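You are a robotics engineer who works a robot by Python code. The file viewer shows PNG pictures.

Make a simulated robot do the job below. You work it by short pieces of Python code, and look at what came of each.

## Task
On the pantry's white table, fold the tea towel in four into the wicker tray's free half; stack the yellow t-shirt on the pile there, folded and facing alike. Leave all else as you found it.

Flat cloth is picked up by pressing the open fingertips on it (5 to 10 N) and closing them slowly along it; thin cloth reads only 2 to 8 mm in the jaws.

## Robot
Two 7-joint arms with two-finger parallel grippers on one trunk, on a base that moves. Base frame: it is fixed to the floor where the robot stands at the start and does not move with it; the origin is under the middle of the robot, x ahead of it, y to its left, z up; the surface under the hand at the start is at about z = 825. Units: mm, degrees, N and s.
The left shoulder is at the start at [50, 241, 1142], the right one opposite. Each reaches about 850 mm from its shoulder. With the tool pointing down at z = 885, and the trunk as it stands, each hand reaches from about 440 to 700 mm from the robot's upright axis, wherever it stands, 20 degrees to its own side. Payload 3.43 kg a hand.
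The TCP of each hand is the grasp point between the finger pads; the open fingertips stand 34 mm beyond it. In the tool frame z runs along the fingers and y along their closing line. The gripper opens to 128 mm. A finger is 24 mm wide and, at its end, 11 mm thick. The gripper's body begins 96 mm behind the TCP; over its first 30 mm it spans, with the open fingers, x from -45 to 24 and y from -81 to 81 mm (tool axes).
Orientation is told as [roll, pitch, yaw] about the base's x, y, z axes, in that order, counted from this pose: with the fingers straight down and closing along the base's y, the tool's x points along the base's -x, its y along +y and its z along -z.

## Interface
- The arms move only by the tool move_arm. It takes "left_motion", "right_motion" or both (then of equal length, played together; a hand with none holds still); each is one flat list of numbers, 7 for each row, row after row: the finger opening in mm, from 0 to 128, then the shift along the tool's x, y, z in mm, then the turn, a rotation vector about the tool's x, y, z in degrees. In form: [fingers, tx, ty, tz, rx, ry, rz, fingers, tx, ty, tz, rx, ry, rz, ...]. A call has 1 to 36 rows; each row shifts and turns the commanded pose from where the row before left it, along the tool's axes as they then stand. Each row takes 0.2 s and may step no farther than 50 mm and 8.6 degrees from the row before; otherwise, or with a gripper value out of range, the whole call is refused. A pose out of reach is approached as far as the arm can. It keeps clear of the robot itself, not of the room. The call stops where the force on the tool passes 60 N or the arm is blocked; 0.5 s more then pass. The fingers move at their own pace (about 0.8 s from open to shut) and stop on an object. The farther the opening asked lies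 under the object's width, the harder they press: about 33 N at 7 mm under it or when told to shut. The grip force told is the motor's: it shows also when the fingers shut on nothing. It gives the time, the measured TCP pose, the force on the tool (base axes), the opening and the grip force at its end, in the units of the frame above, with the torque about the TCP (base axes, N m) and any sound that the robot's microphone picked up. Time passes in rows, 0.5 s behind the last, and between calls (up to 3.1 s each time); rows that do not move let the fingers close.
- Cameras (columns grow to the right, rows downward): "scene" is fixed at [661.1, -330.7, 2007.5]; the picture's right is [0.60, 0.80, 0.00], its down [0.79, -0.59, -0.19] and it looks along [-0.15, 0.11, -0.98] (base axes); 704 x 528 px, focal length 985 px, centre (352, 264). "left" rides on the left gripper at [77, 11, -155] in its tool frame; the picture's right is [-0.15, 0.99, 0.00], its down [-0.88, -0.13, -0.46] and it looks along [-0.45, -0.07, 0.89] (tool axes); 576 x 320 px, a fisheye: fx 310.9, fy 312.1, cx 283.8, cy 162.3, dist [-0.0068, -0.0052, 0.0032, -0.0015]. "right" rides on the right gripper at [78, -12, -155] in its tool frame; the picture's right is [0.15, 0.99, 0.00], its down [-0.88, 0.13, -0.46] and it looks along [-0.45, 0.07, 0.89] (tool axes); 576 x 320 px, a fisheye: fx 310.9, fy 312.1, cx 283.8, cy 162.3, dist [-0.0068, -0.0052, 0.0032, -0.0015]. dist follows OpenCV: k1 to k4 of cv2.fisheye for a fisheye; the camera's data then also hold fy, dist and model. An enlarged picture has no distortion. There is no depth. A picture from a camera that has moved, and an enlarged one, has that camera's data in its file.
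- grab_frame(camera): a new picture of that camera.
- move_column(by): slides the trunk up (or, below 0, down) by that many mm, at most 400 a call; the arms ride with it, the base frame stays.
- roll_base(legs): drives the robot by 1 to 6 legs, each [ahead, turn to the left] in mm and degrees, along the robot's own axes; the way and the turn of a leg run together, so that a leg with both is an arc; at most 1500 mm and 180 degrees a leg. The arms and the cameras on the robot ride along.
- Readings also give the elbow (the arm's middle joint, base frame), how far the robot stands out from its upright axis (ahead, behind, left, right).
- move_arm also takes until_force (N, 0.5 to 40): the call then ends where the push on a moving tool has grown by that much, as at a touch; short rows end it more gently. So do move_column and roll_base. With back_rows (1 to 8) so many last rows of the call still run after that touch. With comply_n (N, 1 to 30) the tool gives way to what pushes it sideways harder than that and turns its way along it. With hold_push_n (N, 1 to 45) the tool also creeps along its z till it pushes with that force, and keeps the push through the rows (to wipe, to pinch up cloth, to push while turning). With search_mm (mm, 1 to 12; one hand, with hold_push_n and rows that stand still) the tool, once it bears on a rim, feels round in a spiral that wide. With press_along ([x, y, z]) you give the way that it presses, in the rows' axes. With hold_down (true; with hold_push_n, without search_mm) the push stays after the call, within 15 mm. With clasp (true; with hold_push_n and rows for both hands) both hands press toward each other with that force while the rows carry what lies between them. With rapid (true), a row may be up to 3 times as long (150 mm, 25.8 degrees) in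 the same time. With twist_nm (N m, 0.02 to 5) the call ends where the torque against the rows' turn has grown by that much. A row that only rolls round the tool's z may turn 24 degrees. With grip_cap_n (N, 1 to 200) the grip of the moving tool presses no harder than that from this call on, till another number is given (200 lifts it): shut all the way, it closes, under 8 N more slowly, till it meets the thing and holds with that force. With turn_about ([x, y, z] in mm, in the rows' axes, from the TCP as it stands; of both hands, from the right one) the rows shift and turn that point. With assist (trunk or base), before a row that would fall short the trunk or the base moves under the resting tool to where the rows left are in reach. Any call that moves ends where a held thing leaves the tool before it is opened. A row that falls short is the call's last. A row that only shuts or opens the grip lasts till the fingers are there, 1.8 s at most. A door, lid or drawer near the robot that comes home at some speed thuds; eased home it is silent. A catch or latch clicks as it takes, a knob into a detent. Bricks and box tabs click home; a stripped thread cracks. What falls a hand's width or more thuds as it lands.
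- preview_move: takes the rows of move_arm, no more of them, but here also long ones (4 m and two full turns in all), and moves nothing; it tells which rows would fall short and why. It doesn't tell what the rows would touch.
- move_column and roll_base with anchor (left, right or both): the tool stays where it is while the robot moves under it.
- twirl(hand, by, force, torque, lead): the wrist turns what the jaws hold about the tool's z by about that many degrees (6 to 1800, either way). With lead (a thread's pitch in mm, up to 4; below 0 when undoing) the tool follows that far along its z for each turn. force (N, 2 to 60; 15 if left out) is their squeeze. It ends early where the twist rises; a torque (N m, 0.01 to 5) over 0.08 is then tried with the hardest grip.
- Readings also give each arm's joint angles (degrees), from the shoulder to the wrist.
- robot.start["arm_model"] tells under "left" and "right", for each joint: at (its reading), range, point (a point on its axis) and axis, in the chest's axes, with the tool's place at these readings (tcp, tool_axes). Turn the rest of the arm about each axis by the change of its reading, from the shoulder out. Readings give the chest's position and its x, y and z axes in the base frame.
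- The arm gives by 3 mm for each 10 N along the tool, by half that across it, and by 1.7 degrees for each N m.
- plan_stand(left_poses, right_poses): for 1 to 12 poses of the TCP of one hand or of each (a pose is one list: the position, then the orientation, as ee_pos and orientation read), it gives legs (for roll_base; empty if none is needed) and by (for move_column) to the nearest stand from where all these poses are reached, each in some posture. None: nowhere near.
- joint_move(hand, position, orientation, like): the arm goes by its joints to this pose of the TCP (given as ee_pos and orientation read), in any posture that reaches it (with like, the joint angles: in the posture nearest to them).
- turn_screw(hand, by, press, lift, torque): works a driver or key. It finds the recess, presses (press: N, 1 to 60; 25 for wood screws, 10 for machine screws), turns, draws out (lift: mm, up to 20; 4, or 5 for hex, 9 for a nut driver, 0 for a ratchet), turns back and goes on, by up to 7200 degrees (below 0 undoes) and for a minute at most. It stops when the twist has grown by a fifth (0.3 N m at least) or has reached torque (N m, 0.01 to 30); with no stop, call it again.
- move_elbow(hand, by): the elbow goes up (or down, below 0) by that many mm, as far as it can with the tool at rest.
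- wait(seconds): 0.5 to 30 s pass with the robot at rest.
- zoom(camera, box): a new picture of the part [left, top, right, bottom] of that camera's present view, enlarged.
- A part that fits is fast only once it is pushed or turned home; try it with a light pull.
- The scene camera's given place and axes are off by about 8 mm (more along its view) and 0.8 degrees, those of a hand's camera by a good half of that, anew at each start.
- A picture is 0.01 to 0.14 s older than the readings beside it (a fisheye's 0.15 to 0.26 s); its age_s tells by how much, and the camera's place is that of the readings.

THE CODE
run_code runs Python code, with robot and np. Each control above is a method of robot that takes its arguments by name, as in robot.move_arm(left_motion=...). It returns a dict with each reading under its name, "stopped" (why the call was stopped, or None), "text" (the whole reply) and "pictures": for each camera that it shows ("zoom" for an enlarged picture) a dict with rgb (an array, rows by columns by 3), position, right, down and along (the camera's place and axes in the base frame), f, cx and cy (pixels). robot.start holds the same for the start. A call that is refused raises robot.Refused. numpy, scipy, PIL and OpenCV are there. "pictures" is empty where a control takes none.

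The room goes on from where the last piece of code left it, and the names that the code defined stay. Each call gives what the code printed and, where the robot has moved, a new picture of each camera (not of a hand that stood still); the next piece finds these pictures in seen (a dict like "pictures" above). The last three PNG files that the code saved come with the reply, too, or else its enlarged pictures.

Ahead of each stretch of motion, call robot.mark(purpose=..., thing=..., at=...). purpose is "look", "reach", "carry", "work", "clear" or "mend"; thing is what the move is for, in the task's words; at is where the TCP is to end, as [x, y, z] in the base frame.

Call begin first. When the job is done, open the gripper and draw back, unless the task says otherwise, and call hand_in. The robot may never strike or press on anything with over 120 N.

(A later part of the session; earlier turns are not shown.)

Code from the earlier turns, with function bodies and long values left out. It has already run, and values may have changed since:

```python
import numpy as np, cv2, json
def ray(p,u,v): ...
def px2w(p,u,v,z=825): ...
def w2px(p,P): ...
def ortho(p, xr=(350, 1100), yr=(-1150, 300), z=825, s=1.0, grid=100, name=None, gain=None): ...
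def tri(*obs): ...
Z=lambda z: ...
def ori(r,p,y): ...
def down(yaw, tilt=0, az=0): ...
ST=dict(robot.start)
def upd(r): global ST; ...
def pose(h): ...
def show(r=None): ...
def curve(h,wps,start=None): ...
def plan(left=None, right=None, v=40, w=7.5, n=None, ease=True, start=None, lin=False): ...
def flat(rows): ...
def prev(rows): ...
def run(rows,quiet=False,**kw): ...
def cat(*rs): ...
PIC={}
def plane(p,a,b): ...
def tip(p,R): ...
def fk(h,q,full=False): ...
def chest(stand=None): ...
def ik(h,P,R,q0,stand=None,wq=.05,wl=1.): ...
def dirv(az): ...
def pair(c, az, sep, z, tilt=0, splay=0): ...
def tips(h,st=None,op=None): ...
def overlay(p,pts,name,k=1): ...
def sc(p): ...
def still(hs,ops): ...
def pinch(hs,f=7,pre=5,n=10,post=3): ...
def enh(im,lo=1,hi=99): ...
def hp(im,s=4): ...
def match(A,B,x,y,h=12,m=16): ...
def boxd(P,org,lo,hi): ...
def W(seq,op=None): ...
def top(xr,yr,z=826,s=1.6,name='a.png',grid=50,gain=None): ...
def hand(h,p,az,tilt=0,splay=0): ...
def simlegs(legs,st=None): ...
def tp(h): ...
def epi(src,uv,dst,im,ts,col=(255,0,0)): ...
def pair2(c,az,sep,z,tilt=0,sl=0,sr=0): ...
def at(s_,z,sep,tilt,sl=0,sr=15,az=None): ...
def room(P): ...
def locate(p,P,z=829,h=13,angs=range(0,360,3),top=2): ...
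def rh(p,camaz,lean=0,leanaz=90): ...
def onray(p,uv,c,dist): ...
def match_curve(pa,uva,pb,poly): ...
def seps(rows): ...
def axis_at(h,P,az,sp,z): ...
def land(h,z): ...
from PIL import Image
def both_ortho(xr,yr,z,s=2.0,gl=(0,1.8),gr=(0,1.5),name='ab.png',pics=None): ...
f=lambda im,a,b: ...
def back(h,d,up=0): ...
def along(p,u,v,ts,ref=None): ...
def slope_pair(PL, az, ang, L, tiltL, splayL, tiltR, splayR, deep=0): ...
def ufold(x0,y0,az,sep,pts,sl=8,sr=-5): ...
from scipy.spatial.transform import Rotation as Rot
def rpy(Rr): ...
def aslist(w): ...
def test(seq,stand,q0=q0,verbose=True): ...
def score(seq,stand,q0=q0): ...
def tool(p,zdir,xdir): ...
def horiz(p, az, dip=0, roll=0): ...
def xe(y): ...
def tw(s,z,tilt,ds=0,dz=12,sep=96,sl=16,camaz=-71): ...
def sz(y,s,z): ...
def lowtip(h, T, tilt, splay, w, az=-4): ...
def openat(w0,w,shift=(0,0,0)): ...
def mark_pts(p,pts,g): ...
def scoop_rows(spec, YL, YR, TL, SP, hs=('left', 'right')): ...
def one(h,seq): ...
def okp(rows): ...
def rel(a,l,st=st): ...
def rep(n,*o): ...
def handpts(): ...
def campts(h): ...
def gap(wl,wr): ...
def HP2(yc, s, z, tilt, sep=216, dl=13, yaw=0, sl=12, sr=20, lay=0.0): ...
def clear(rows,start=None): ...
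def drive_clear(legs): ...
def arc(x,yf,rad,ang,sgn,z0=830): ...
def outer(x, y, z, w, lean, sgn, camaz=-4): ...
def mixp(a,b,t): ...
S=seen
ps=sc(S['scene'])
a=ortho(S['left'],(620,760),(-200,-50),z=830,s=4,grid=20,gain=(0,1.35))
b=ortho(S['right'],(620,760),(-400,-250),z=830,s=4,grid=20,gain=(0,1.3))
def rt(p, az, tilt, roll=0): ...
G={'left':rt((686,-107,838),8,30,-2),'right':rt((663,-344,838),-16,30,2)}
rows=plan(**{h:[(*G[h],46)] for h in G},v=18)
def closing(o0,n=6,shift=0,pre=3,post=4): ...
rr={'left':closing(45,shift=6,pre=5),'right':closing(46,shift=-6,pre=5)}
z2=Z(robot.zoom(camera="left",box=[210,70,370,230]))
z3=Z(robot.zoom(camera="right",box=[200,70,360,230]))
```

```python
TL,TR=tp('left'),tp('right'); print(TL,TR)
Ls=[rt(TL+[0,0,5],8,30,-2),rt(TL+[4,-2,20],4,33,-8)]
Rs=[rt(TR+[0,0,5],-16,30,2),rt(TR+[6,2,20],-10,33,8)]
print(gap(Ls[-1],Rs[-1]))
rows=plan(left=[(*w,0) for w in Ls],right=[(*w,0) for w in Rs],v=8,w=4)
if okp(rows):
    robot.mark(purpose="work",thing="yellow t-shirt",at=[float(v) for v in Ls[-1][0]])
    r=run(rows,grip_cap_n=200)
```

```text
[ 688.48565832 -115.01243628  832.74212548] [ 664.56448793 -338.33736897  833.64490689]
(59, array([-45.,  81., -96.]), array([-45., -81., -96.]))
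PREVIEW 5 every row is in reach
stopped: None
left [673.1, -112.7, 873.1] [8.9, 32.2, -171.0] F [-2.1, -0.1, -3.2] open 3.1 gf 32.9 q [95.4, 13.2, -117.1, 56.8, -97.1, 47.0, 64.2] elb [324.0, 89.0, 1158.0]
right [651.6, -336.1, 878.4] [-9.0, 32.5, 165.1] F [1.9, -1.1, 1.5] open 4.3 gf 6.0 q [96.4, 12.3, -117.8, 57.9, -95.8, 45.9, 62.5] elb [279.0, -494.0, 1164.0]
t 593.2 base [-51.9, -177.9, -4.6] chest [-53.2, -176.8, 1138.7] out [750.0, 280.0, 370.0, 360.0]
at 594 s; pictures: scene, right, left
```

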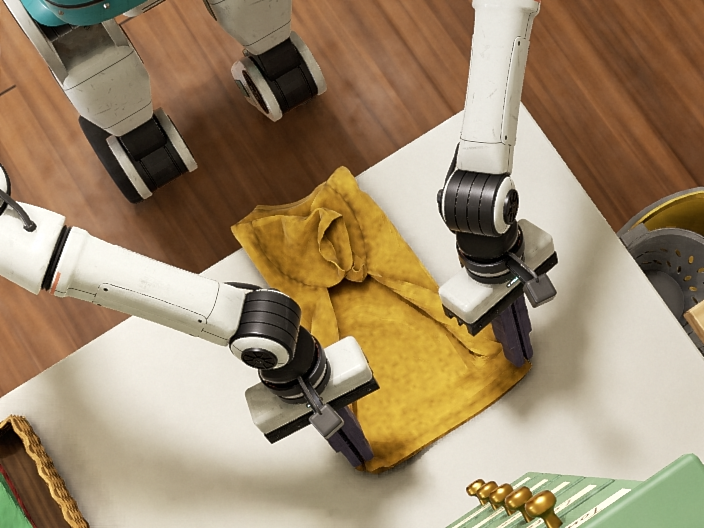

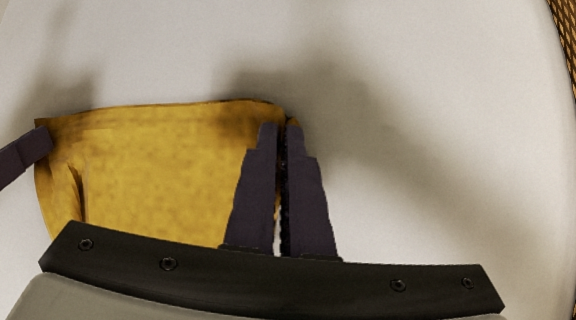

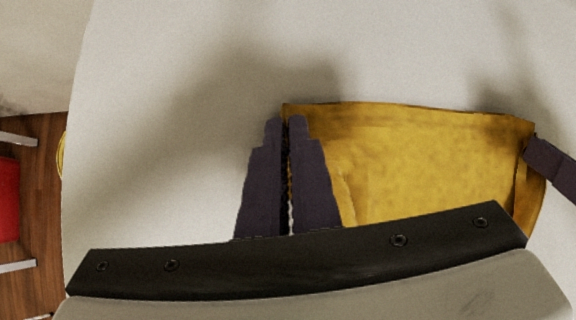

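```python
Ls=[rt((698,-130,863),0,34,-13),rt((704,-155,864),-3,35,-19),rt((707,-177,850),-4,35,-23)]
Rs=[rt((678,-322,863),-7,34,13),rt((686,-297,864),-5,35,19),rt((690,-274,850),-4,35,23)]
for a,b in zip(Ls,Rs): print(gap(a,b)[0])
rows=plan(left=[(*w,0) for w in Ls],right=[(*w,0) for w in Rs],v=14,w=4); clear(rows)
if okp(rows):
    robot.mark(purpose="work",thing="yellow t-shirt",at=[float(v) for v in Ls[-1][0]])
    r=run(rows)
    zp=top((320,760),(-430,-50),z=835,s=2.2,name='a.png')
```

```text
60
39
16
CLEAR {'left': (105, 2, 'body low', 893), 'right': (79, 3, 'body low', 893)}
PREVIEW 7 every row is in reach
stopped: None
left [688.9, -164.8, 875.0] [27.7, 31.9, -168.7] F [-0.8, 0.8, -2.0] open 2.7 gf 33.1 q [88.3, 14.5, -106.8, 51.2, -88.2, 34.8, 48.4] elb [324.0, 94.0, 1124.0]
right [670.2, -284.0, 875.3] [-27.5, 31.8, 160.8] F [1.5, -1.5, 1.6] open 3.9 gf 6.0 q [89.5, 13.1, -108.9, 53.1, -88.9, 34.2, 51.7] elb [278.9, -497.0, 1129.0]
t 595.8 base [-51.9, -177.9, -4.6] chest [-53.2, -177.0, 1138.7] out [770.0, 280.0, 370.0, 360.0]
at 596 s; pictures: scene, right, left, a.png
```

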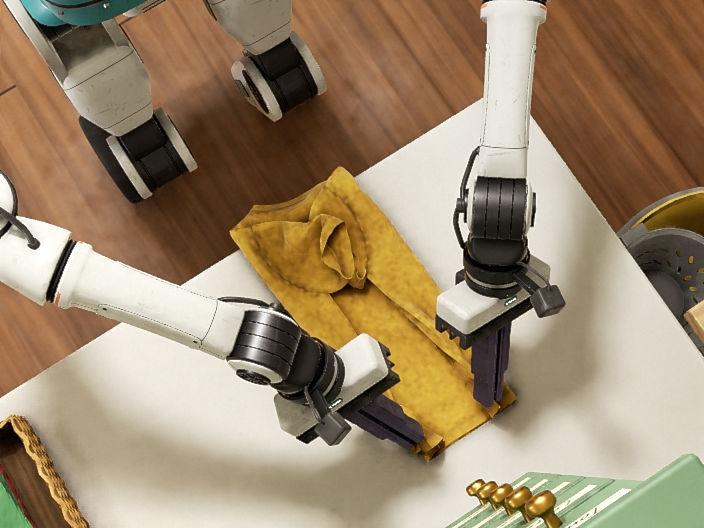

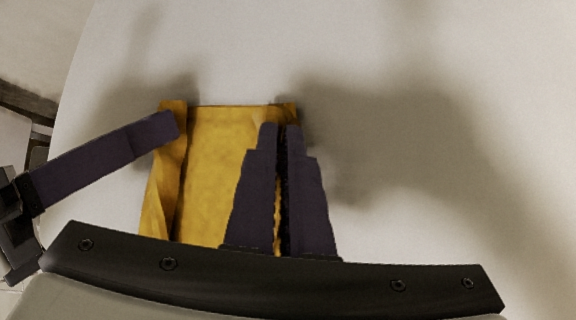

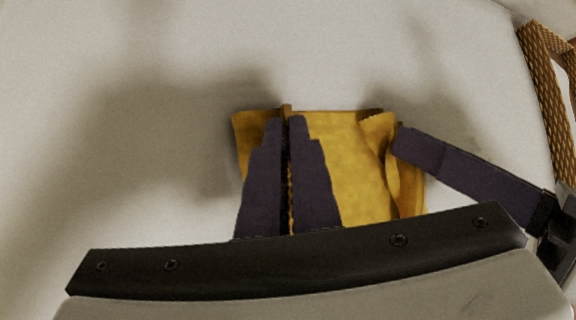

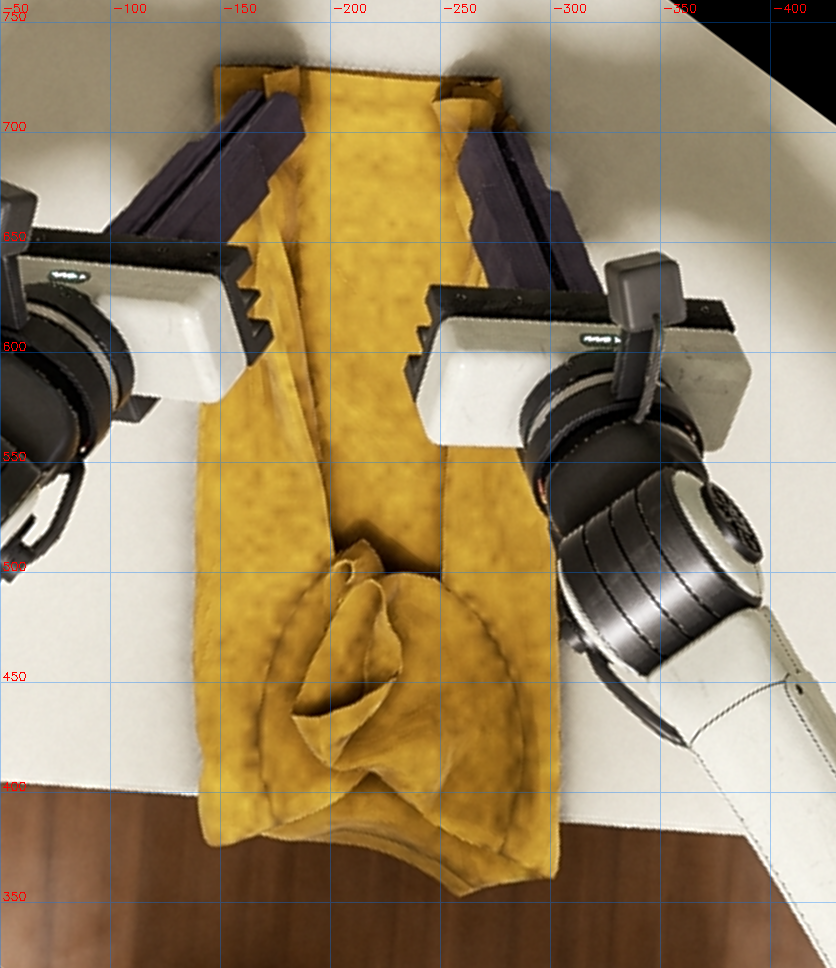

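```python
S=seen
z2=Z(robot.zoom(camera="left",box=[220,50,440,270]))
z3=Z(robot.zoom(camera="right",box=[120,50,340,270]))
Image.fromarray(np.hstack([f(z2["rgb"],0,1.35),f(z3["rgb"],0,1.3)])).save("z2.png")
a=ortho(S['left'],(600,760),(-330,-120),z=832,s=3,grid=20,gain=(0,1.35)); b=ortho(S['right'],(600,760),(-330,-120),z=832,s=3,grid=20,gain=(0,1.3))
Image.fromarray(np.hstack([a,b])).save("z3.png")
z1=Z(robot.zoom(camera="scene",box=[400,370,530,468])); Image.fromarray(f(z1["rgb"],0,1.2)).save("z1.png")
```

```text
at 596 s; pictures: z2.png, z3.png, z1.png
```

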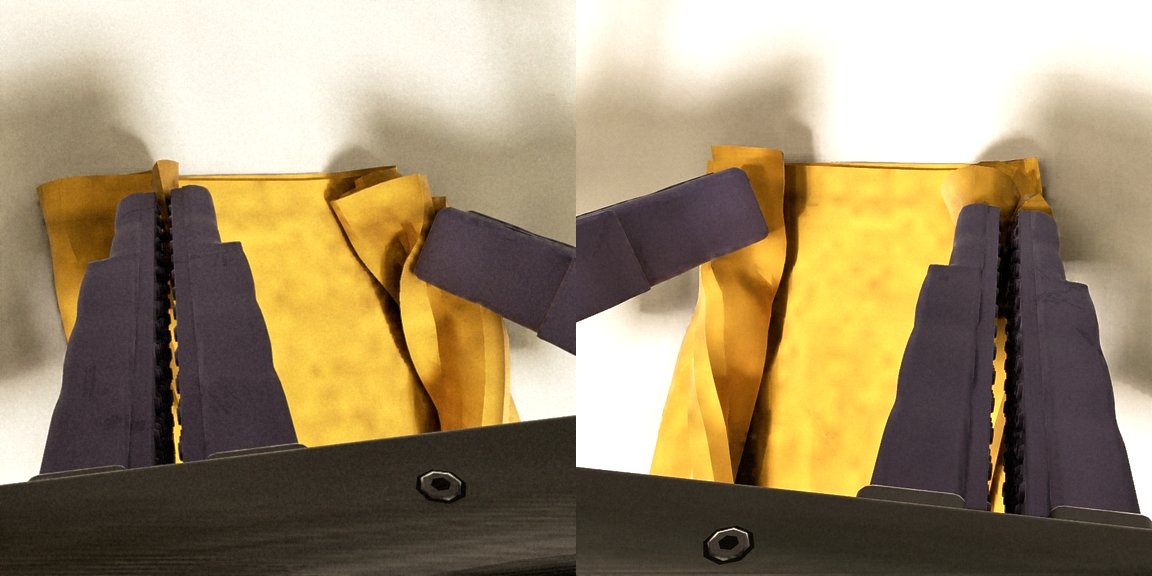

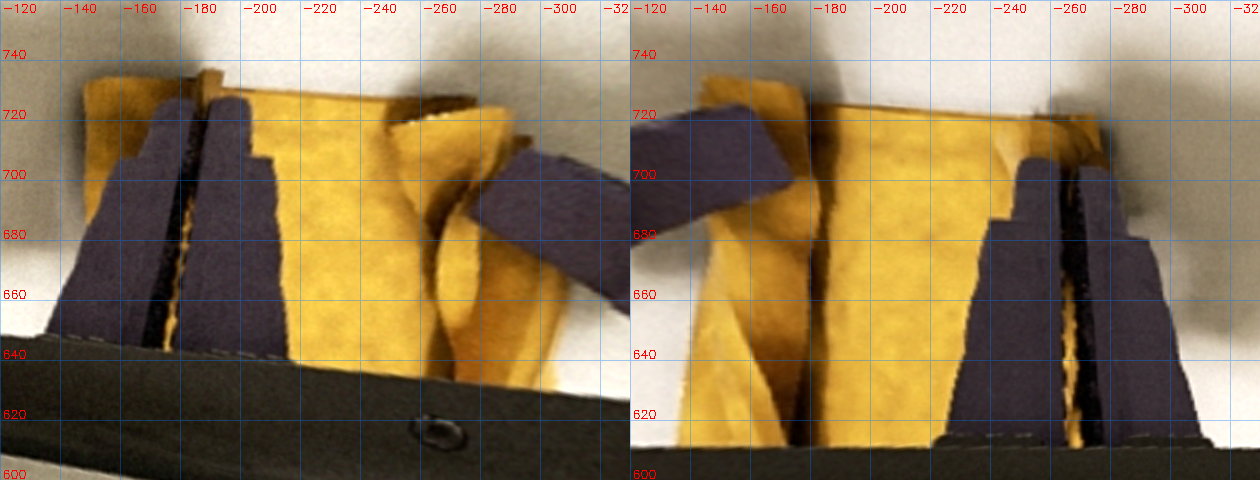

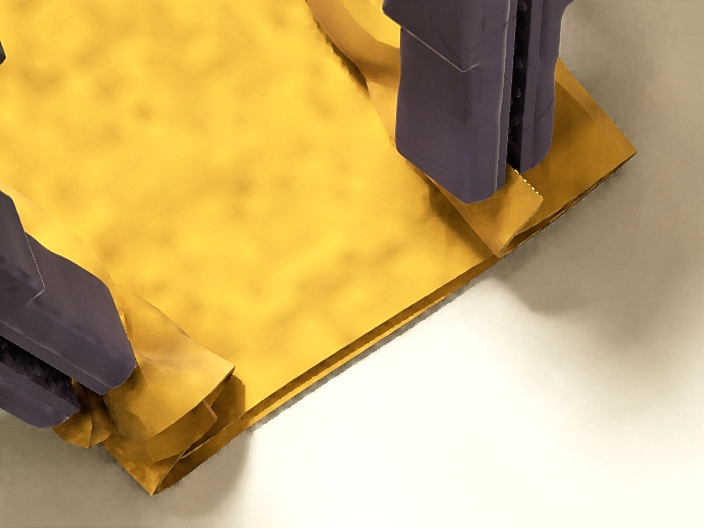

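```python
def outer2(p,w,az,tilt,roll,sgn):
    P,Rr=rt(p,az,tilt,roll); c=Rr.apply([0,1,0]); c=c if c[1]*sgn<0 else -c
    return (P+c*w/2,Rr)
print(tp('left'),tp('right'))
Ls=[(*outer2((707,-178,848),2,-4,35,-23,1),0),(*outer2((707,-179,847),2,-4,35,-22,1),0),(*outer2((707,-180,846),2,-4,35,-21,1),18),(*outer2((707,-181,846),12,-4,35,-20,1),18),(*outer2((707,-184,846),18,-4,35,-19,1),18),(*outer2((707,-194,846),18,-4,35,-18,1),18),(*outer2((706,-203,850),18,-4,35,-18,1),18),(*outer2((703,-204,864),18,-4,35,-18,1),18),(*outer2((694,-190,886),18,-4,35,-18,1),18)]
Rp=[(690,-280,858),(690,-290,868),(690,-298,876),(690,-300,880),(690,-300,881)]+[(690,-300,881)]*4
Rs=[(*rt(p,-4,35,24),0) for p in Rp]
print([gap(a[:2],b[:2])[0] for a,b in zip(Ls,Rs)])
a={'left':one('left',Ls),'right':one('right',Rs)}
Lw=rt((560,-60,935),-4,32,-14)
b=plan(left=[(*rt((640,-120,915),-4,34,-16),20),(*Lw,30)],right=[(*Rs[-1][:2],0),(*Rs[-1][:2],0)],start={'left':Ls[-1][:2],'right':Rs[-1][:2]},v=42,ease=False)
rows=cat(a,b); clear(rows)
if okp(rows):
    robot.mark(purpose="work",thing="yellow t-shirt",at=[float(v) for v in Rs[-1][0]])
    r=run(rows)
    zp=top((560,760),(-380,-100),z=835,s=3,name='a.png')
```

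```text
[ 707.59626017 -177.18118292  849.4430799 ] [ 690.3711756  -274.40019821  849.66862313]
[23, 35, 41, 36, 29, 20, 13, 12, 9]
CLEAR {'left': (95, 7, 'body low', 891), 'right': (68, 4, 'body low', 899)}
PREVIEW 14 every row is in reach
stopped: None
left [541.5, -52.7, 964.0] [16.5, 31.1, -175.0] F [-0.6, 0.2, -2.9] open 29.6 gf 0.1 q [113.5, 43.9, -117.4, 103.8, -100.8, 49.0, 71.1] elb [251.0, 244.0, 1225.0]
right [669.5, -310.0, 906.0] [-28.8, 31.6, 160.1] F [0.7, -0.7, 1.7] open 3.9 gf 5.4 q [91.9, 18.0, -106.9, 56.8, -86.7, 36.1, 48.7] elb [271.0, -522.0, 1144.0]
t 599.3 base [-51.9, -177.9, -4.6] chest [-53.0, -177.1, 1139.6] out [760.0, 280.0, 520.0, 390.0]
at 599 s; pictures: scene, right, left, a.png
```

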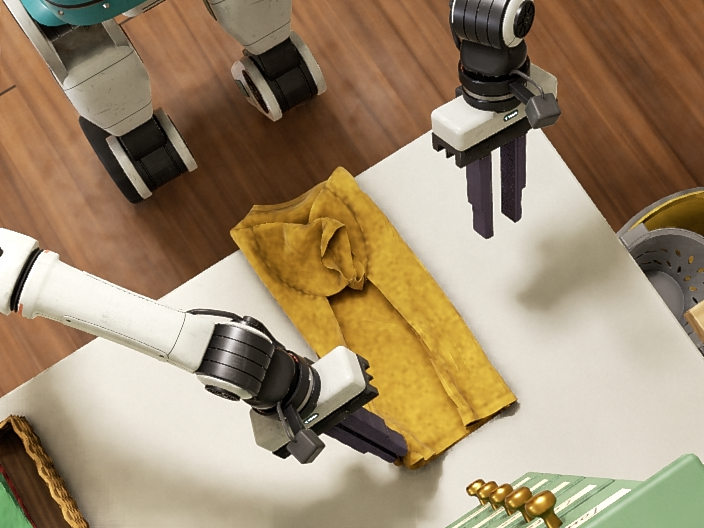

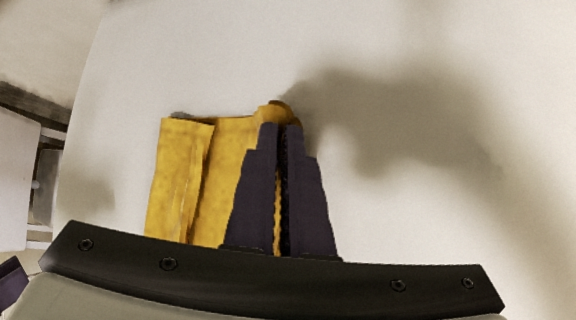

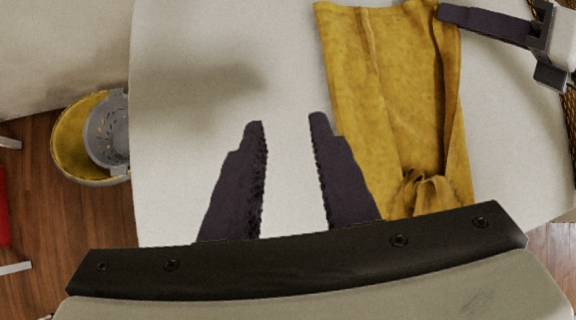

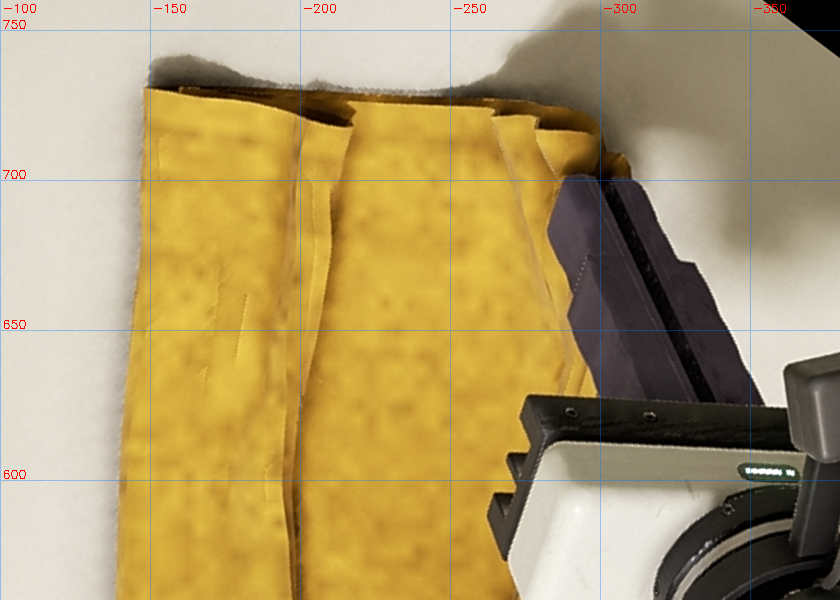

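```python
z2=Z(robot.zoom(camera="left",box=[370,0,480,110]))
z3=Z(robot.zoom(camera="right",box=[200,70,340,210]))
Image.fromarray(np.hstack([f(z2["rgb"],0,1.3),f(z3["rgb"],0,1.3)])).save("z2.png")
z1=Z(robot.zoom(camera="scene",box=[360,400,480,490])); Image.fromarray(f(z1["rgb"],0,1.2)).save("z1.png")
```

```text
at 599 s; pictures: z2.png, z1.png
```

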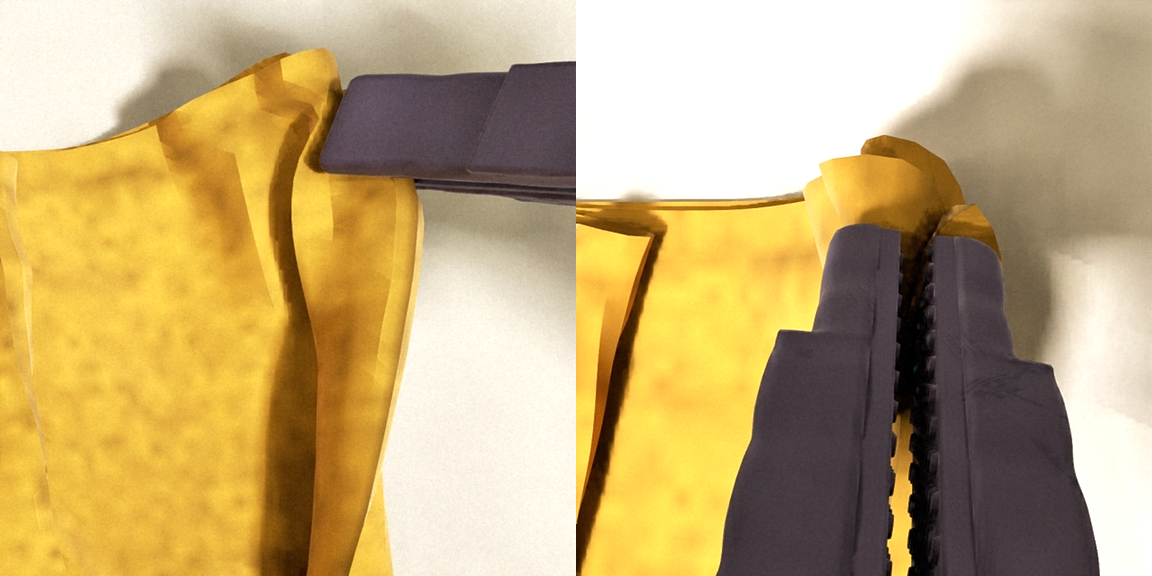

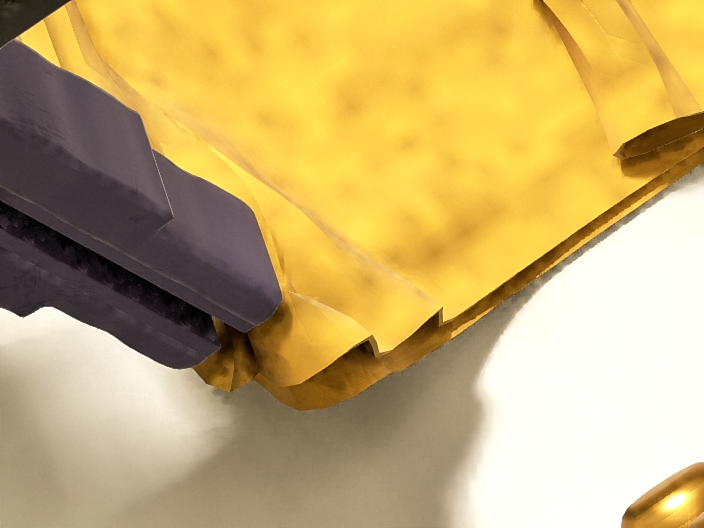

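```python
Rs=[rt((691,-311,887),-4,36,22),rt((692,-292,888),-4,37,12),rt((692,-268,875),-4,38,0),rt((692,-250,852),-4,39,-10)]
b=plan(right=[(*w,0) for w in Rs],v=15,w=5)
Rq=[(*outer2((692,-249,848),3,-4,39,-10,-1),16),(*outer2((692,-249,848),10,-4,39,-8,-1),18),(*outer2((692,-247,847),17,-4,39,-5,-1),18),(*outer2((692,-240,847),18,-4,39,-2,-1),18),(*outer2((691,-231,852),18,-4,39,1,-1),18),(*outer2((689,-230,866),18,-4,39,4,-1),18),(*outer2((682,-240,888),18,-4,39,6,-1),18)]
print([gap(pose('left'),w[:2])[0] for w in Rq]); clear(b)
if okp(b):
    robot.mark(purpose="work",thing="yellow t-shirt",at=[float(v) for v in Rs[-1][0]])
    r=run(b)
    z2=Z(robot.zoom(camera="left",box=[320,0,480,160])); z3=Z(robot.zoom(camera="right",box=[170,60,370,260]))
    Image.fromarray(np.hstack([f(z2["rgb"],0,1.3),f(z3["rgb"],0,1.3)])).save("z2.png")
```

```text
[39, 44, 52, 57, 53, 57, 72]
CLEAR {'right': (65, 1, 'body low', 910)}
PREVIEW 9 every row is in reach
stopped: None
left [541.3, -53.2, 963.7] [16.1, 30.8, -175.2] F [-0.6, 1.2, -2.6] open 29.6 gf 0.2 q [113.5, 43.5, -117.4, 103.5, -100.4, 49.3, 70.9] elb [252.1, 242.0, 1226.0]
right [670.8, -243.8, 877.9] [12.9, 38.4, -175.9] F [2.7, -0.9, 2.6] open 3.9 gf 5.6 q [90.9, -12.1, -121.7, 34.0, -102.0, 54.2, 56.0] elb [283.0, -363.0, 1134.0]
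t 601.6 base [-51.9, -178.0, -4.6] chest [-53.3, -177.0, 1139.7] out [760.0, 280.0, 510.0, 300.0]
at 602 s; pictures: scene, right, z2.png
```

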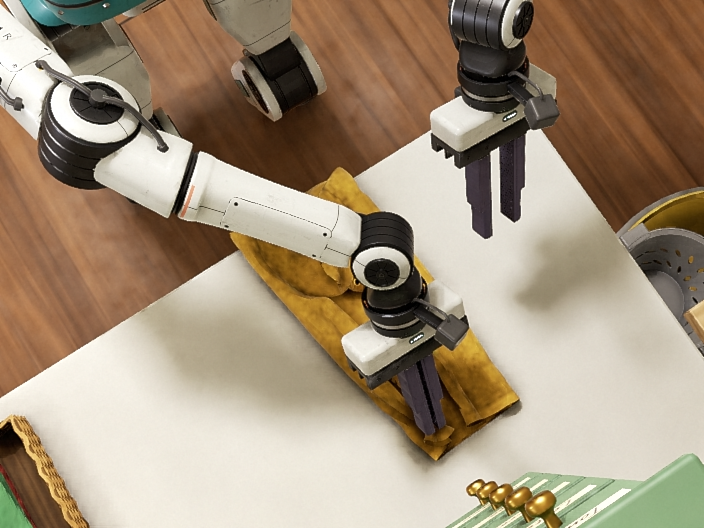

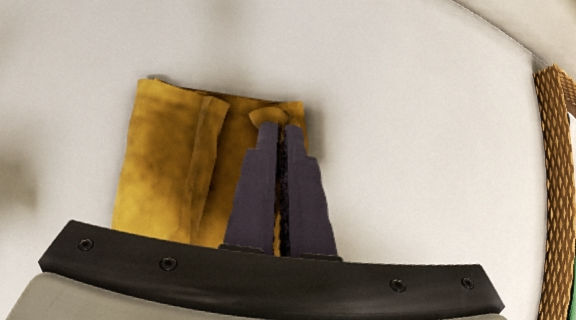

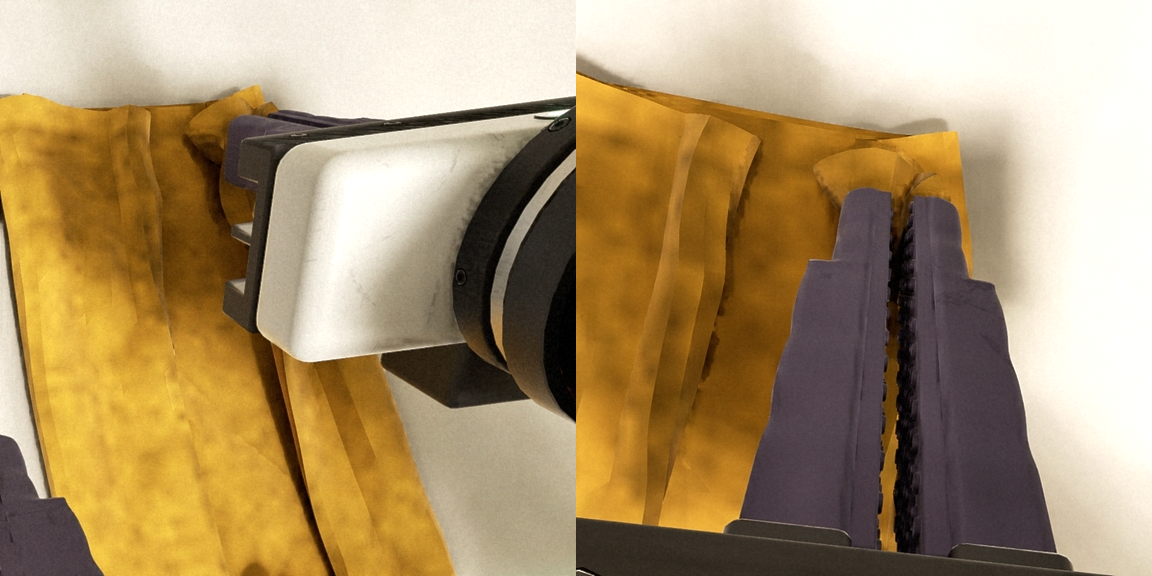

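```python
Rq=[(*outer2((692,-250,849),3,-4,39,-10,-1),16),(*outer2((692,-251,848),10,-4,39,-8,-1),18),(*outer2((693,-249,847),17,-4,39,-5,-1),18),(*outer2((694,-240,846),18,-4,39,-2,-1),18),(*outer2((694,-229,847),18,-4,39,1,-1),18),(*outer2((693,-219,851),18,-4,39,4,-1),18),(*outer2((690,-218,866),18,-4,39,6,-1),18),(*outer2((682,-232,888),18,-4,39,8,-1),18)]
a=one('right',Rq)
Rw=rt((540,-370,940),-4,32,14)
b=plan(right=[(*rt((630,-310,920),-4,36,11),22),(*Rw,30)],start={'right':Rq[-1][:2]},v=42,ease=False)['right']
rows={'right':np.vstack([a,b])}; clear(rows); print([gap(pose('left'),w[:2])[0] for w in Rq])
if okp(rows):
    robot.mark(purpose="work",thing="yellow t-shirt",at=[float(v) for v in Rq[5][0]])
    r=run(rows)
    zp=top((320,760),(-400,-50),z=835,s=2.2,name='a.png')
```

```text
CLEAR {'right': (86, 7, 'body low', 906)}
[39, 45, 53, 56, 50, 46, 48, 68]
PREVIEW 14 every row is in reach
stopped: None
left [541.6, -52.7, 963.5] [16.2, 30.8, -175.1] F [-1.1, 1.0, -3.3] open 29.6 gf 0.1 q [113.6, 43.6, -117.3, 103.5, -100.2, 49.4, 70.7] elb [251.0, 243.0, 1225.0]
right [521.6, -374.9, 968.6] [-16.4, 30.9, 167.5] F [0.4, -0.3, 1.9] open 30.0 gf 0.1 q [113.2, 40.9, -116.2, 101.6, -98.8, 49.2, 69.7] elb [192.0, -628.0, 1227.0]
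t 604.9 base [-51.9, -177.9, -4.6] chest [-53.0, -176.8, 1138.3] out [620.0, 280.0, 510.0, 500.0]
at 605 s; pictures: scene, right, a.png
```

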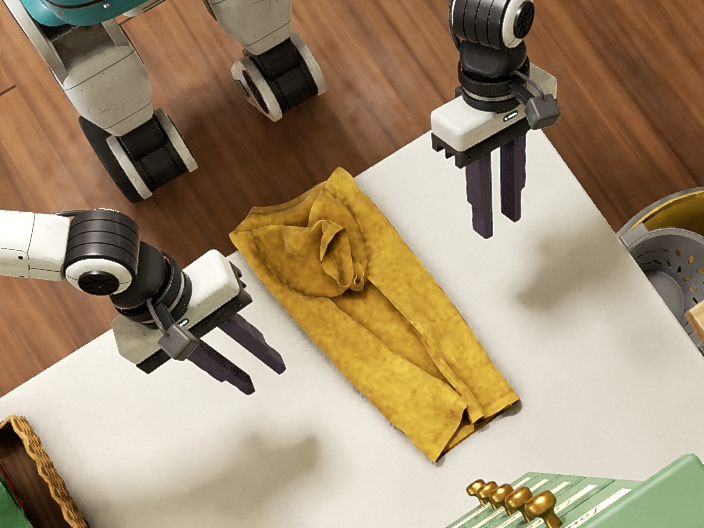

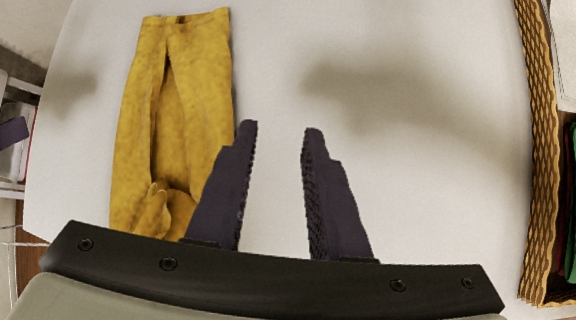

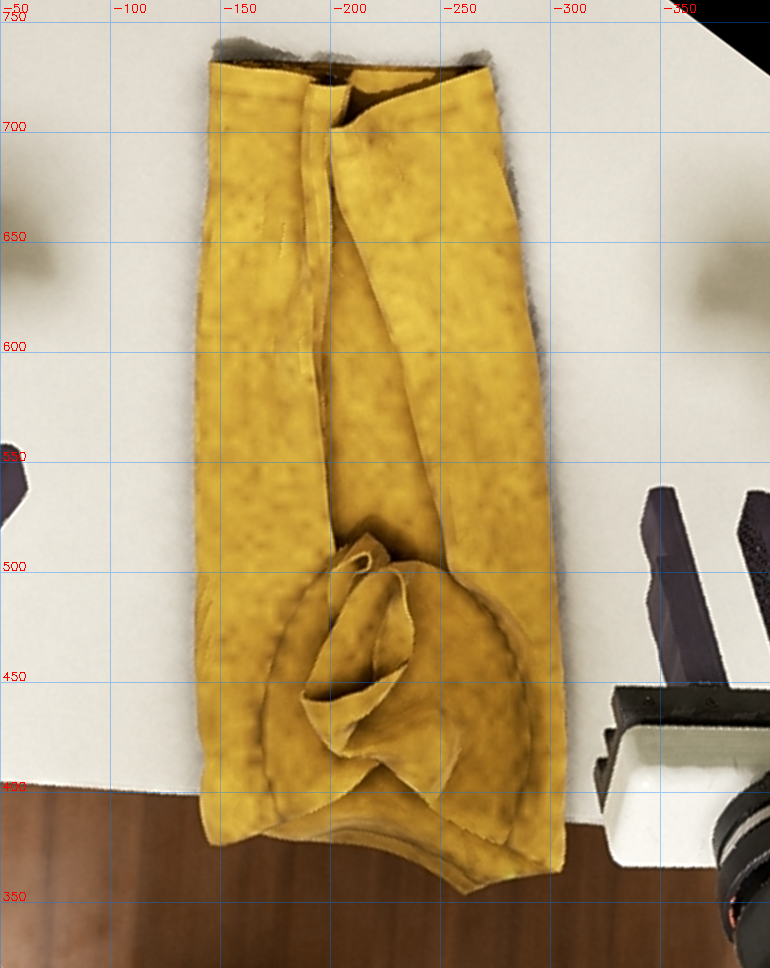

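```python
YL,YR=-163,-287
spec=[(-44,778,90),(-26,778,90),(-12,781,90),(-8,793,88),(-8,807,80),(-7,819,68),(-6,826,54),(-5,829,40),(-4,830,26),(-4,830,13),(-4,830,0),(-4,830,0),(-4,830,0)]
qs={'left':[95,45,-105,110,-85,45,-40],'right':[95,45,-105,110,-85,45,-40]}
seq=[{h:lowtip(h,sz(y,s,z),52,20,w) for h,y in (('left',YL),('right',YR))} for s,z,w in (spec[0],spec[3],spec[-1])]
for st in ((-110,-173,-4.6,1020),(-140,-171,-4.6,1020),(-140,-171,-4.6,1139)):
    print(st); test(seq,st,qs)
for k in ('towL','towR','trL','trR'):
    print(k,np.round(PIC[k]['position']))
a=ortho(PIC['towL'],(360,860),(-920,-600),z=860,s=1.7,grid=50,gain=(0,1.2)); b=ortho(PIC['towR'],(360,860),(-920,-600),z=860,s=1.7,grid=50,gain=(0,1.2))
Image.fromarray(np.hstack([a,b])).save("z3.png")
a=ortho(PIC['trL'],(360,860),(-920,-600),z=860,s=1.7,grid=50,gain=(0,1.2)); b=ortho(PIC['trR'],(360,860),(-920,-600),z=860,s=1.7,grid=50,gain=(0,1.2))
Image.fromarray(np.hstack([a,b])).save("z2.png")
```

```text
(-110, -173, -4.6, 1020)
left [  84.   44.  -96.  137. -154.   71.    6.] 0.3 elb [211. 243. 993.] wr [186. -56. 970.] wr-axis 318
left [  87.   43.  -95.  131. -149.   66.    2.] 0.0 elb [ 213.  242. 1005.] wr [221. -58. 984.] wr-axis 350
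left [  87.   44.  -95.  135. -150.   70.    5.] 0.1 elb [ 212.  243. 1007.] wr [198. -57. 986.] wr-axis 329
right [  82.   50.  -94.  138. -153.   66.    1.] 0.3 elb [ 113. -660.  990.] wr [ 164. -364.  970.] wr-axis 334
right [  85.   49.  -92.  132. -148.   62.   -3.] 0.0 elb [ 119. -656.  999.] wr [ 199. -366.  984.] wr-axis 364
right [  84.   50.  -92.  137. -149.   66.   -1.] 0.1 elb [ 115. -659.  998.] wr [ 176. -365.  986.] wr-axis 344
(-140, -171, -4.6, 1020)
left [  84.   43.  -95.  131. -152.   67.    3.] 0.2 elb [182. 244. 995.] wr [186. -56. 970.] wr-axis 346
left [  87.   42.  -94.  125. -147.   62.   -2.] 0.0 elb [ 186.  240. 1005.] wr [221. -58. 984.] wr-axis 378
left [  87.   43.  -94.  129. -148.   66.    1.] 0.0 elb [ 184.  243. 1006.] wr [198. -57. 986.] wr-axis 357
right [  83.   49.  -94.  132. -151.   62.   -2.] 0.2 elb [  88. -654.  993.] wr [ 164. -364.  970.] wr-axis 360
right [  86.   48.  -93.  126. -146.   58.   -6.] 0.0 elb [  95. -648. 1002.] wr [ 199. -366.  984.] wr-axis 391
right [  86.   49.  -93.  131. -147.   61.   -4.] 0.0 elb [  90. -653. 1003.] wr [ 176. -365.  986.] wr-axis 371
(-140, -171, -4.6, 1139)
left [  49.   42.  -76.  121. -164.   61.  -15.] 14.8 elb [132. 241. 983.] wr [202. -51. 986.] wr-axis 362
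left [  52.   40.  -76.  117. -164.   59.  -15.] 5.7 elb [144. 233. 989.] wr [227. -56. 990.] wr-axis 385
left [  54.   42.  -79.  121. -164.   61.  -12.] 9.0 elb [145. 240. 999.] wr [207. -54. 997.] wr-axis 366
right [  19.   34.  -42.  123. -164.   61.  -45.] 8.3 elb [ -24. -586.  894.] wr [ 171. -373.  975.] wr-axis 371
right [  26.   33.  -45.  118. -164.   61.  -42.] 0.7 elb [   6. -583.  905.] wr [ 200. -367.  984.] wr-axis 392
right [  25.   36.  -47.  122. -164.   62.  -39.] 3.9 elb [  -1. -596.  911.] wr [ 180. -369.  989.] wr-axis 376
towL [ 496. -716. 1100.]
towR [ 477. -867. 1085.]
trL [ 474. -637. 1240.]
trR [ 434. -704. 1241.]
at 605 s; pictures: z3.png, z2.png
```

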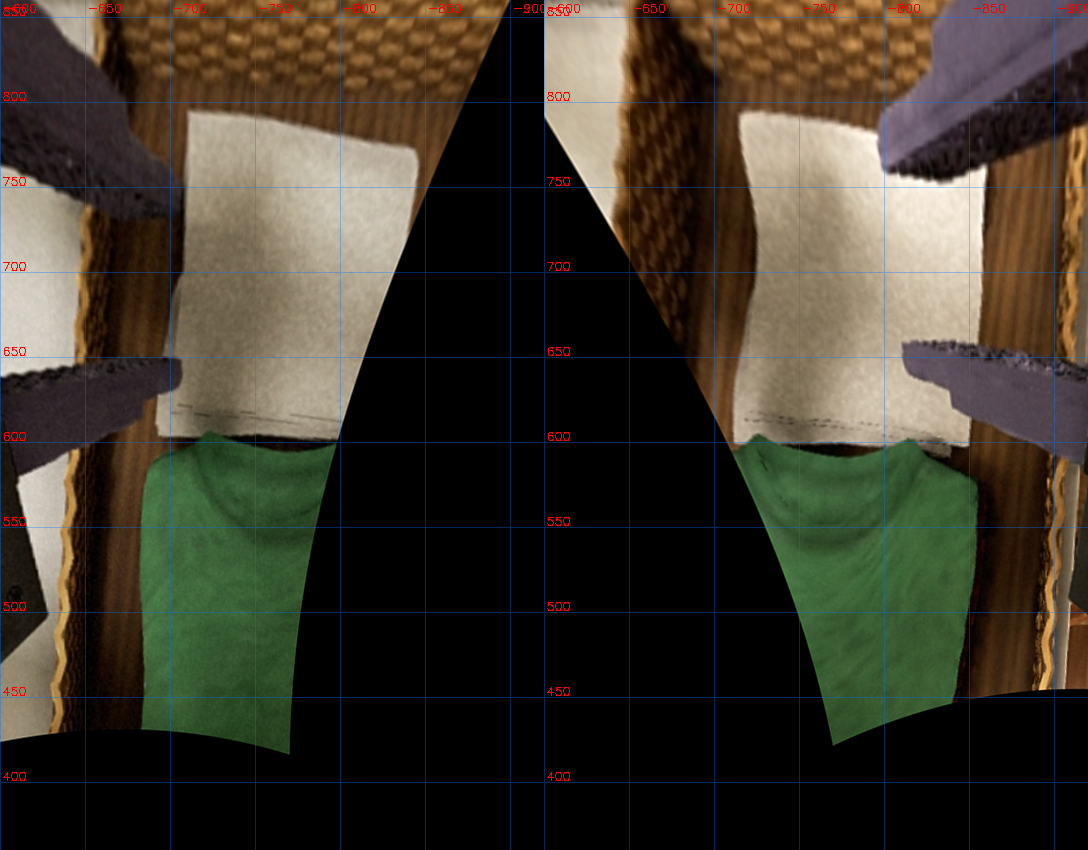

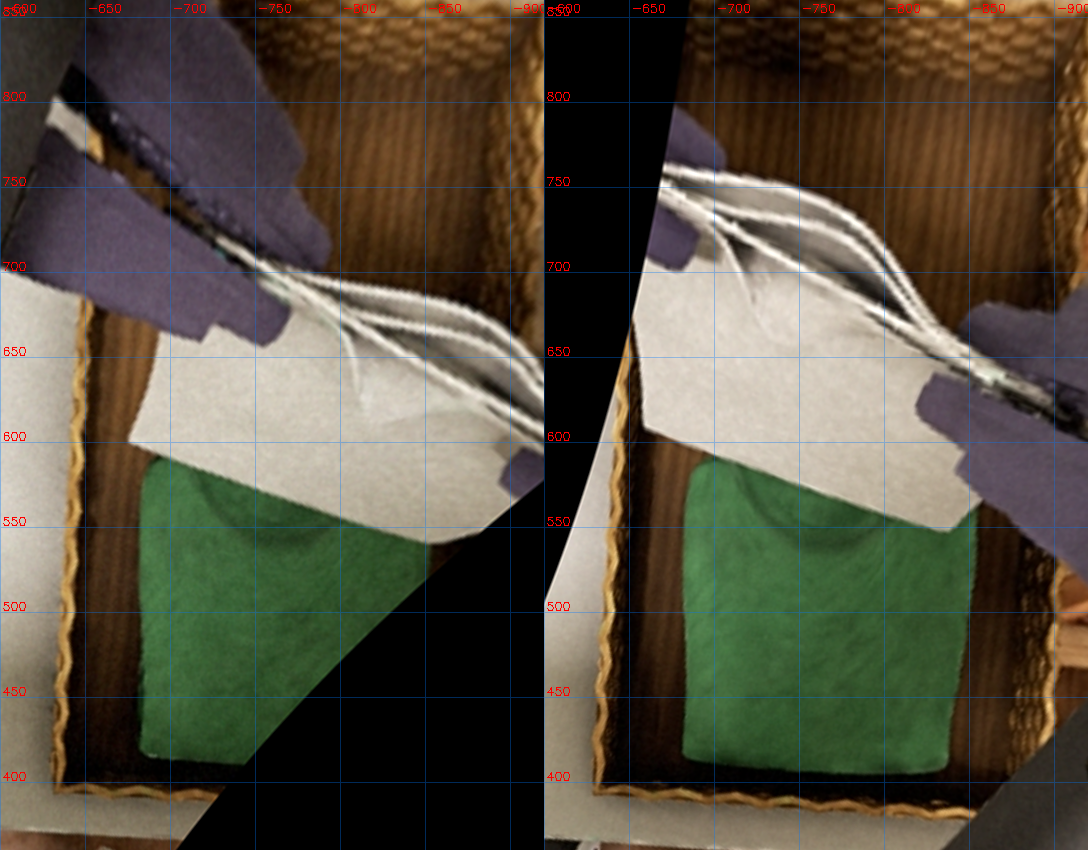

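```python
PRE={h:lowtip(h,sz(y,-54,898),52,20,90) for h,y in (('left',YL),('right',YR))}
robot.mark(purpose="reach",thing="shoulders of the yellow t-shirt",at=[float(v) for v in PRE['left'][0]-[0,0,120]])
r=upd(robot.roll_base(legs=[[-72,0]])); show(r)
rows=plan(**{h:[(*PRE[h],90)] for h in PRE},v=36); 
print(gap(PRE['left'],PRE['right'])); 
ms=[gap(mixp(pose('left'),PRE['left'],t),mixp(pose('right'),PRE['right'],t))[0] for t in (.2,.4,.6,.8)]; print(ms)
clear(rows)
if okp(rows) and min(ms)>15:
    r=run(rows)
```

```text
stopped: None
left [470.0, -48.3, 964.1] [16.1, 30.8, -175.2] F [-0.9, 0.4, -2.7] open 29.6 gf 0.1 q [113.6, 43.5, -117.2, 103.3, -100.1, 49.4, 70.6] elb [180.0, 247.0, 1225.0]
right [449.4, -370.5, 968.7] [-16.3, 30.7, 167.4] F [1.6, 0.2, 2.4] open 30.0 gf 0.0 q [113.2, 40.8, -116.2, 101.3, -98.4, 49.3, 69.4] elb [119.0, -622.0, 1227.0]
t 606.2 base [-124.5, -170.2, -4.7] chest [-125.5, -171.2, 1138.3] out [620.0, 280.0, 510.0, 500.0]
(71, array([  95.,   -6., -150.]), array([  96.,    5., -150.]))
[157, 128, 104, 73]
CLEAR {'left': (259, 0, 'body low', 935), 'right': (264, 0, 'body low', 935)}
PREVIEW 16 every row is in reach
stopped: None
left [343.5, -147.9, 953.2] [-53.7, 12.1, 69.8] F [-0.3, 1.7, -4.0] open 90.9 gf 0.0 q [111.6, 35.8, -123.5, 136.1, -154.8, 60.6, 28.1] elb [203.0, 212.0, 1225.0]
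right [333.3, -294.7, 952.6] [53.9, 12.0, -77.9] F [1.3, -2.5, 1.7] open 90.9 gf 0.2 q [108.4, 44.5, -121.6, 137.5, -156.0, 57.6, 20.2] elb [112.0, -638.0, 1202.0]
t 610.0 base [-125.0, -170.2, -4.7] chest [-125.7, -171.2, 1138.9] out [530.0, 280.0, 480.0, 520.0]
at 610 s; pictures: scene, right, left
```

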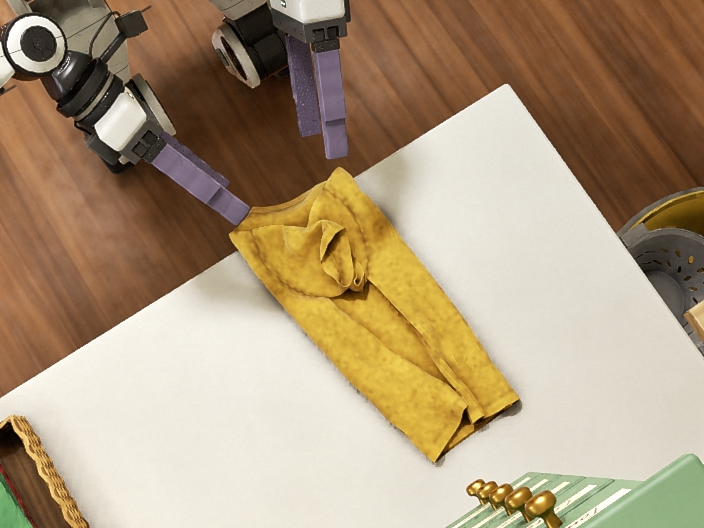

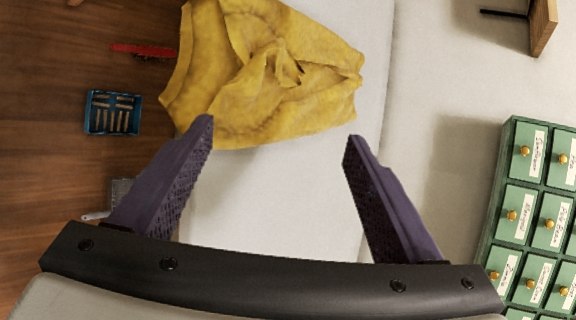

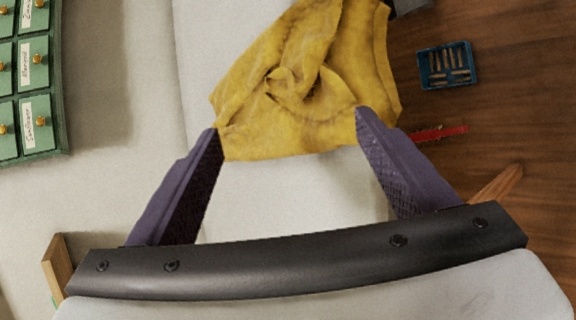

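```python
z2=Z(robot.zoom(camera="left",box=[250,0,420,170])); z3=Z(robot.zoom(camera="right",box=[150,0,320,170]))
Image.fromarray(np.hstack([f(z2["rgb"],0,1.25),f(z3["rgb"],0,1.2)])).save("z2.png")
z1=Z(robot.zoom(camera="scene",box=[215,150,375,270])); Image.fromarray(f(z1["rgb"],0,1.15)).save("z1.png")
```

```text
at 610 s; pictures: z2.png, z1.png
```

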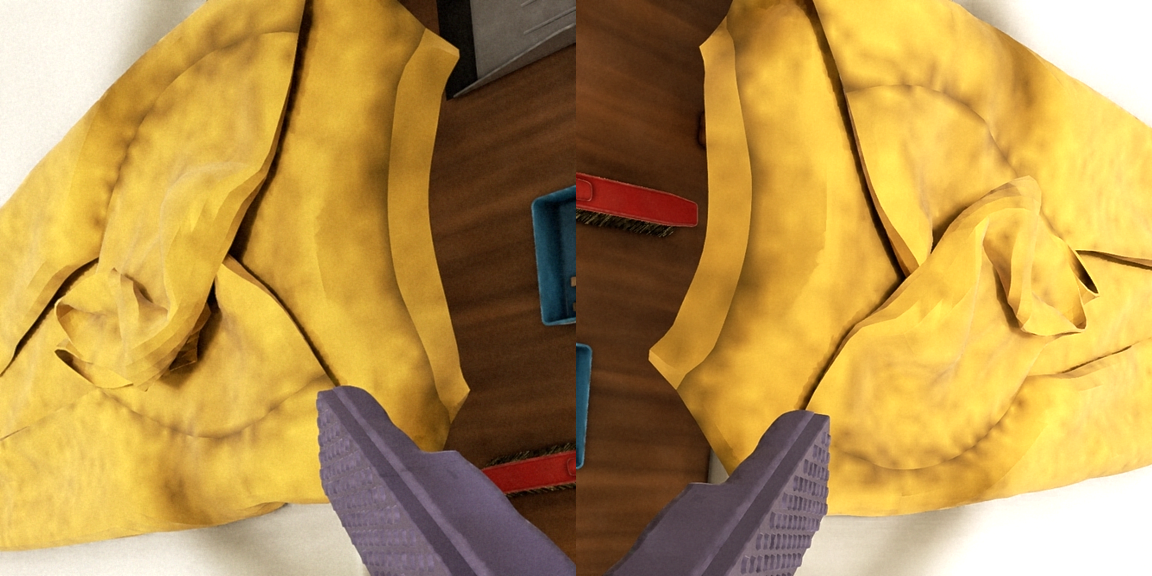

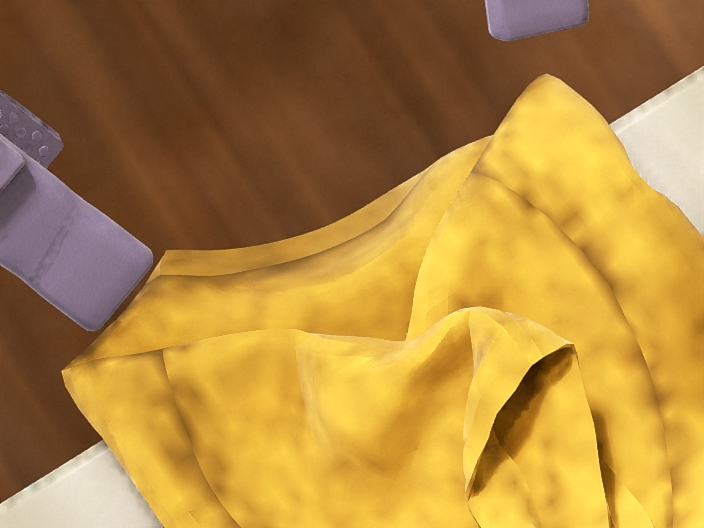

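```python
def sof(P): return round((P[0]-xe(P[1])),1)
for nm,a,b in (('Lneck',(468,392),(124,47)),('Lband',(447,415),(150,22)),('Rneck',(460,50),(74,350)),('Rband',(424,28),(101,388)),('Larmhole top',(338,385),(272,90)),('sleeve top',(110,268),(445,178))):
    P,e=tri((z2,*a),(z3,*b)); print(nm,P,e,'s',sof(P))
zs=sc(z1)
print(tri((zs,165,252),(z3,74,350)), tri((zs,473,172),(z3,272,90)), tri((zs,163,350),(z2,295,33)))
S=seen
a=ortho(S['left'],(330,470),(-330,-110),z=828,s=3,grid=20,gain=(0,1.25)); b=ortho(S['right'],(330,470),(-330,-110),z=828,s=3,grid=20,gain=(0,1.2))
Image.fromarray(np.hstack([a,b])).save("z3.png")
```

```text
Lneck [ 373.6 -170.1  781.7] [0.7, 0.7] s -20.5
Lband [ 375.1 -163.8  792.4] [0.8, 0.8] s -19.4
Rneck [ 346.5 -264.6  801.6] [0.6, 0.6] s -41.0
Rband [ 354.9 -275.   803.4] [1.0, 1.0] s -31.9
Larmhole top [ 394.2 -179.7  823.5] [1.8, 1.8] s 0.8
sleeve top [ 379.5 -214.   910.5] [3.1, 3.1] s -11.5
(array([ 344.9, -262.1,  803.4]), [2.5, 2.5]) (array([ 386.8, -181.4,  834.2]), [2.1, 2.1]) (array([ 375.7, -279.1,  836.2]), [0.6, 0.6])
at 610 s; pictures: z3.png
```

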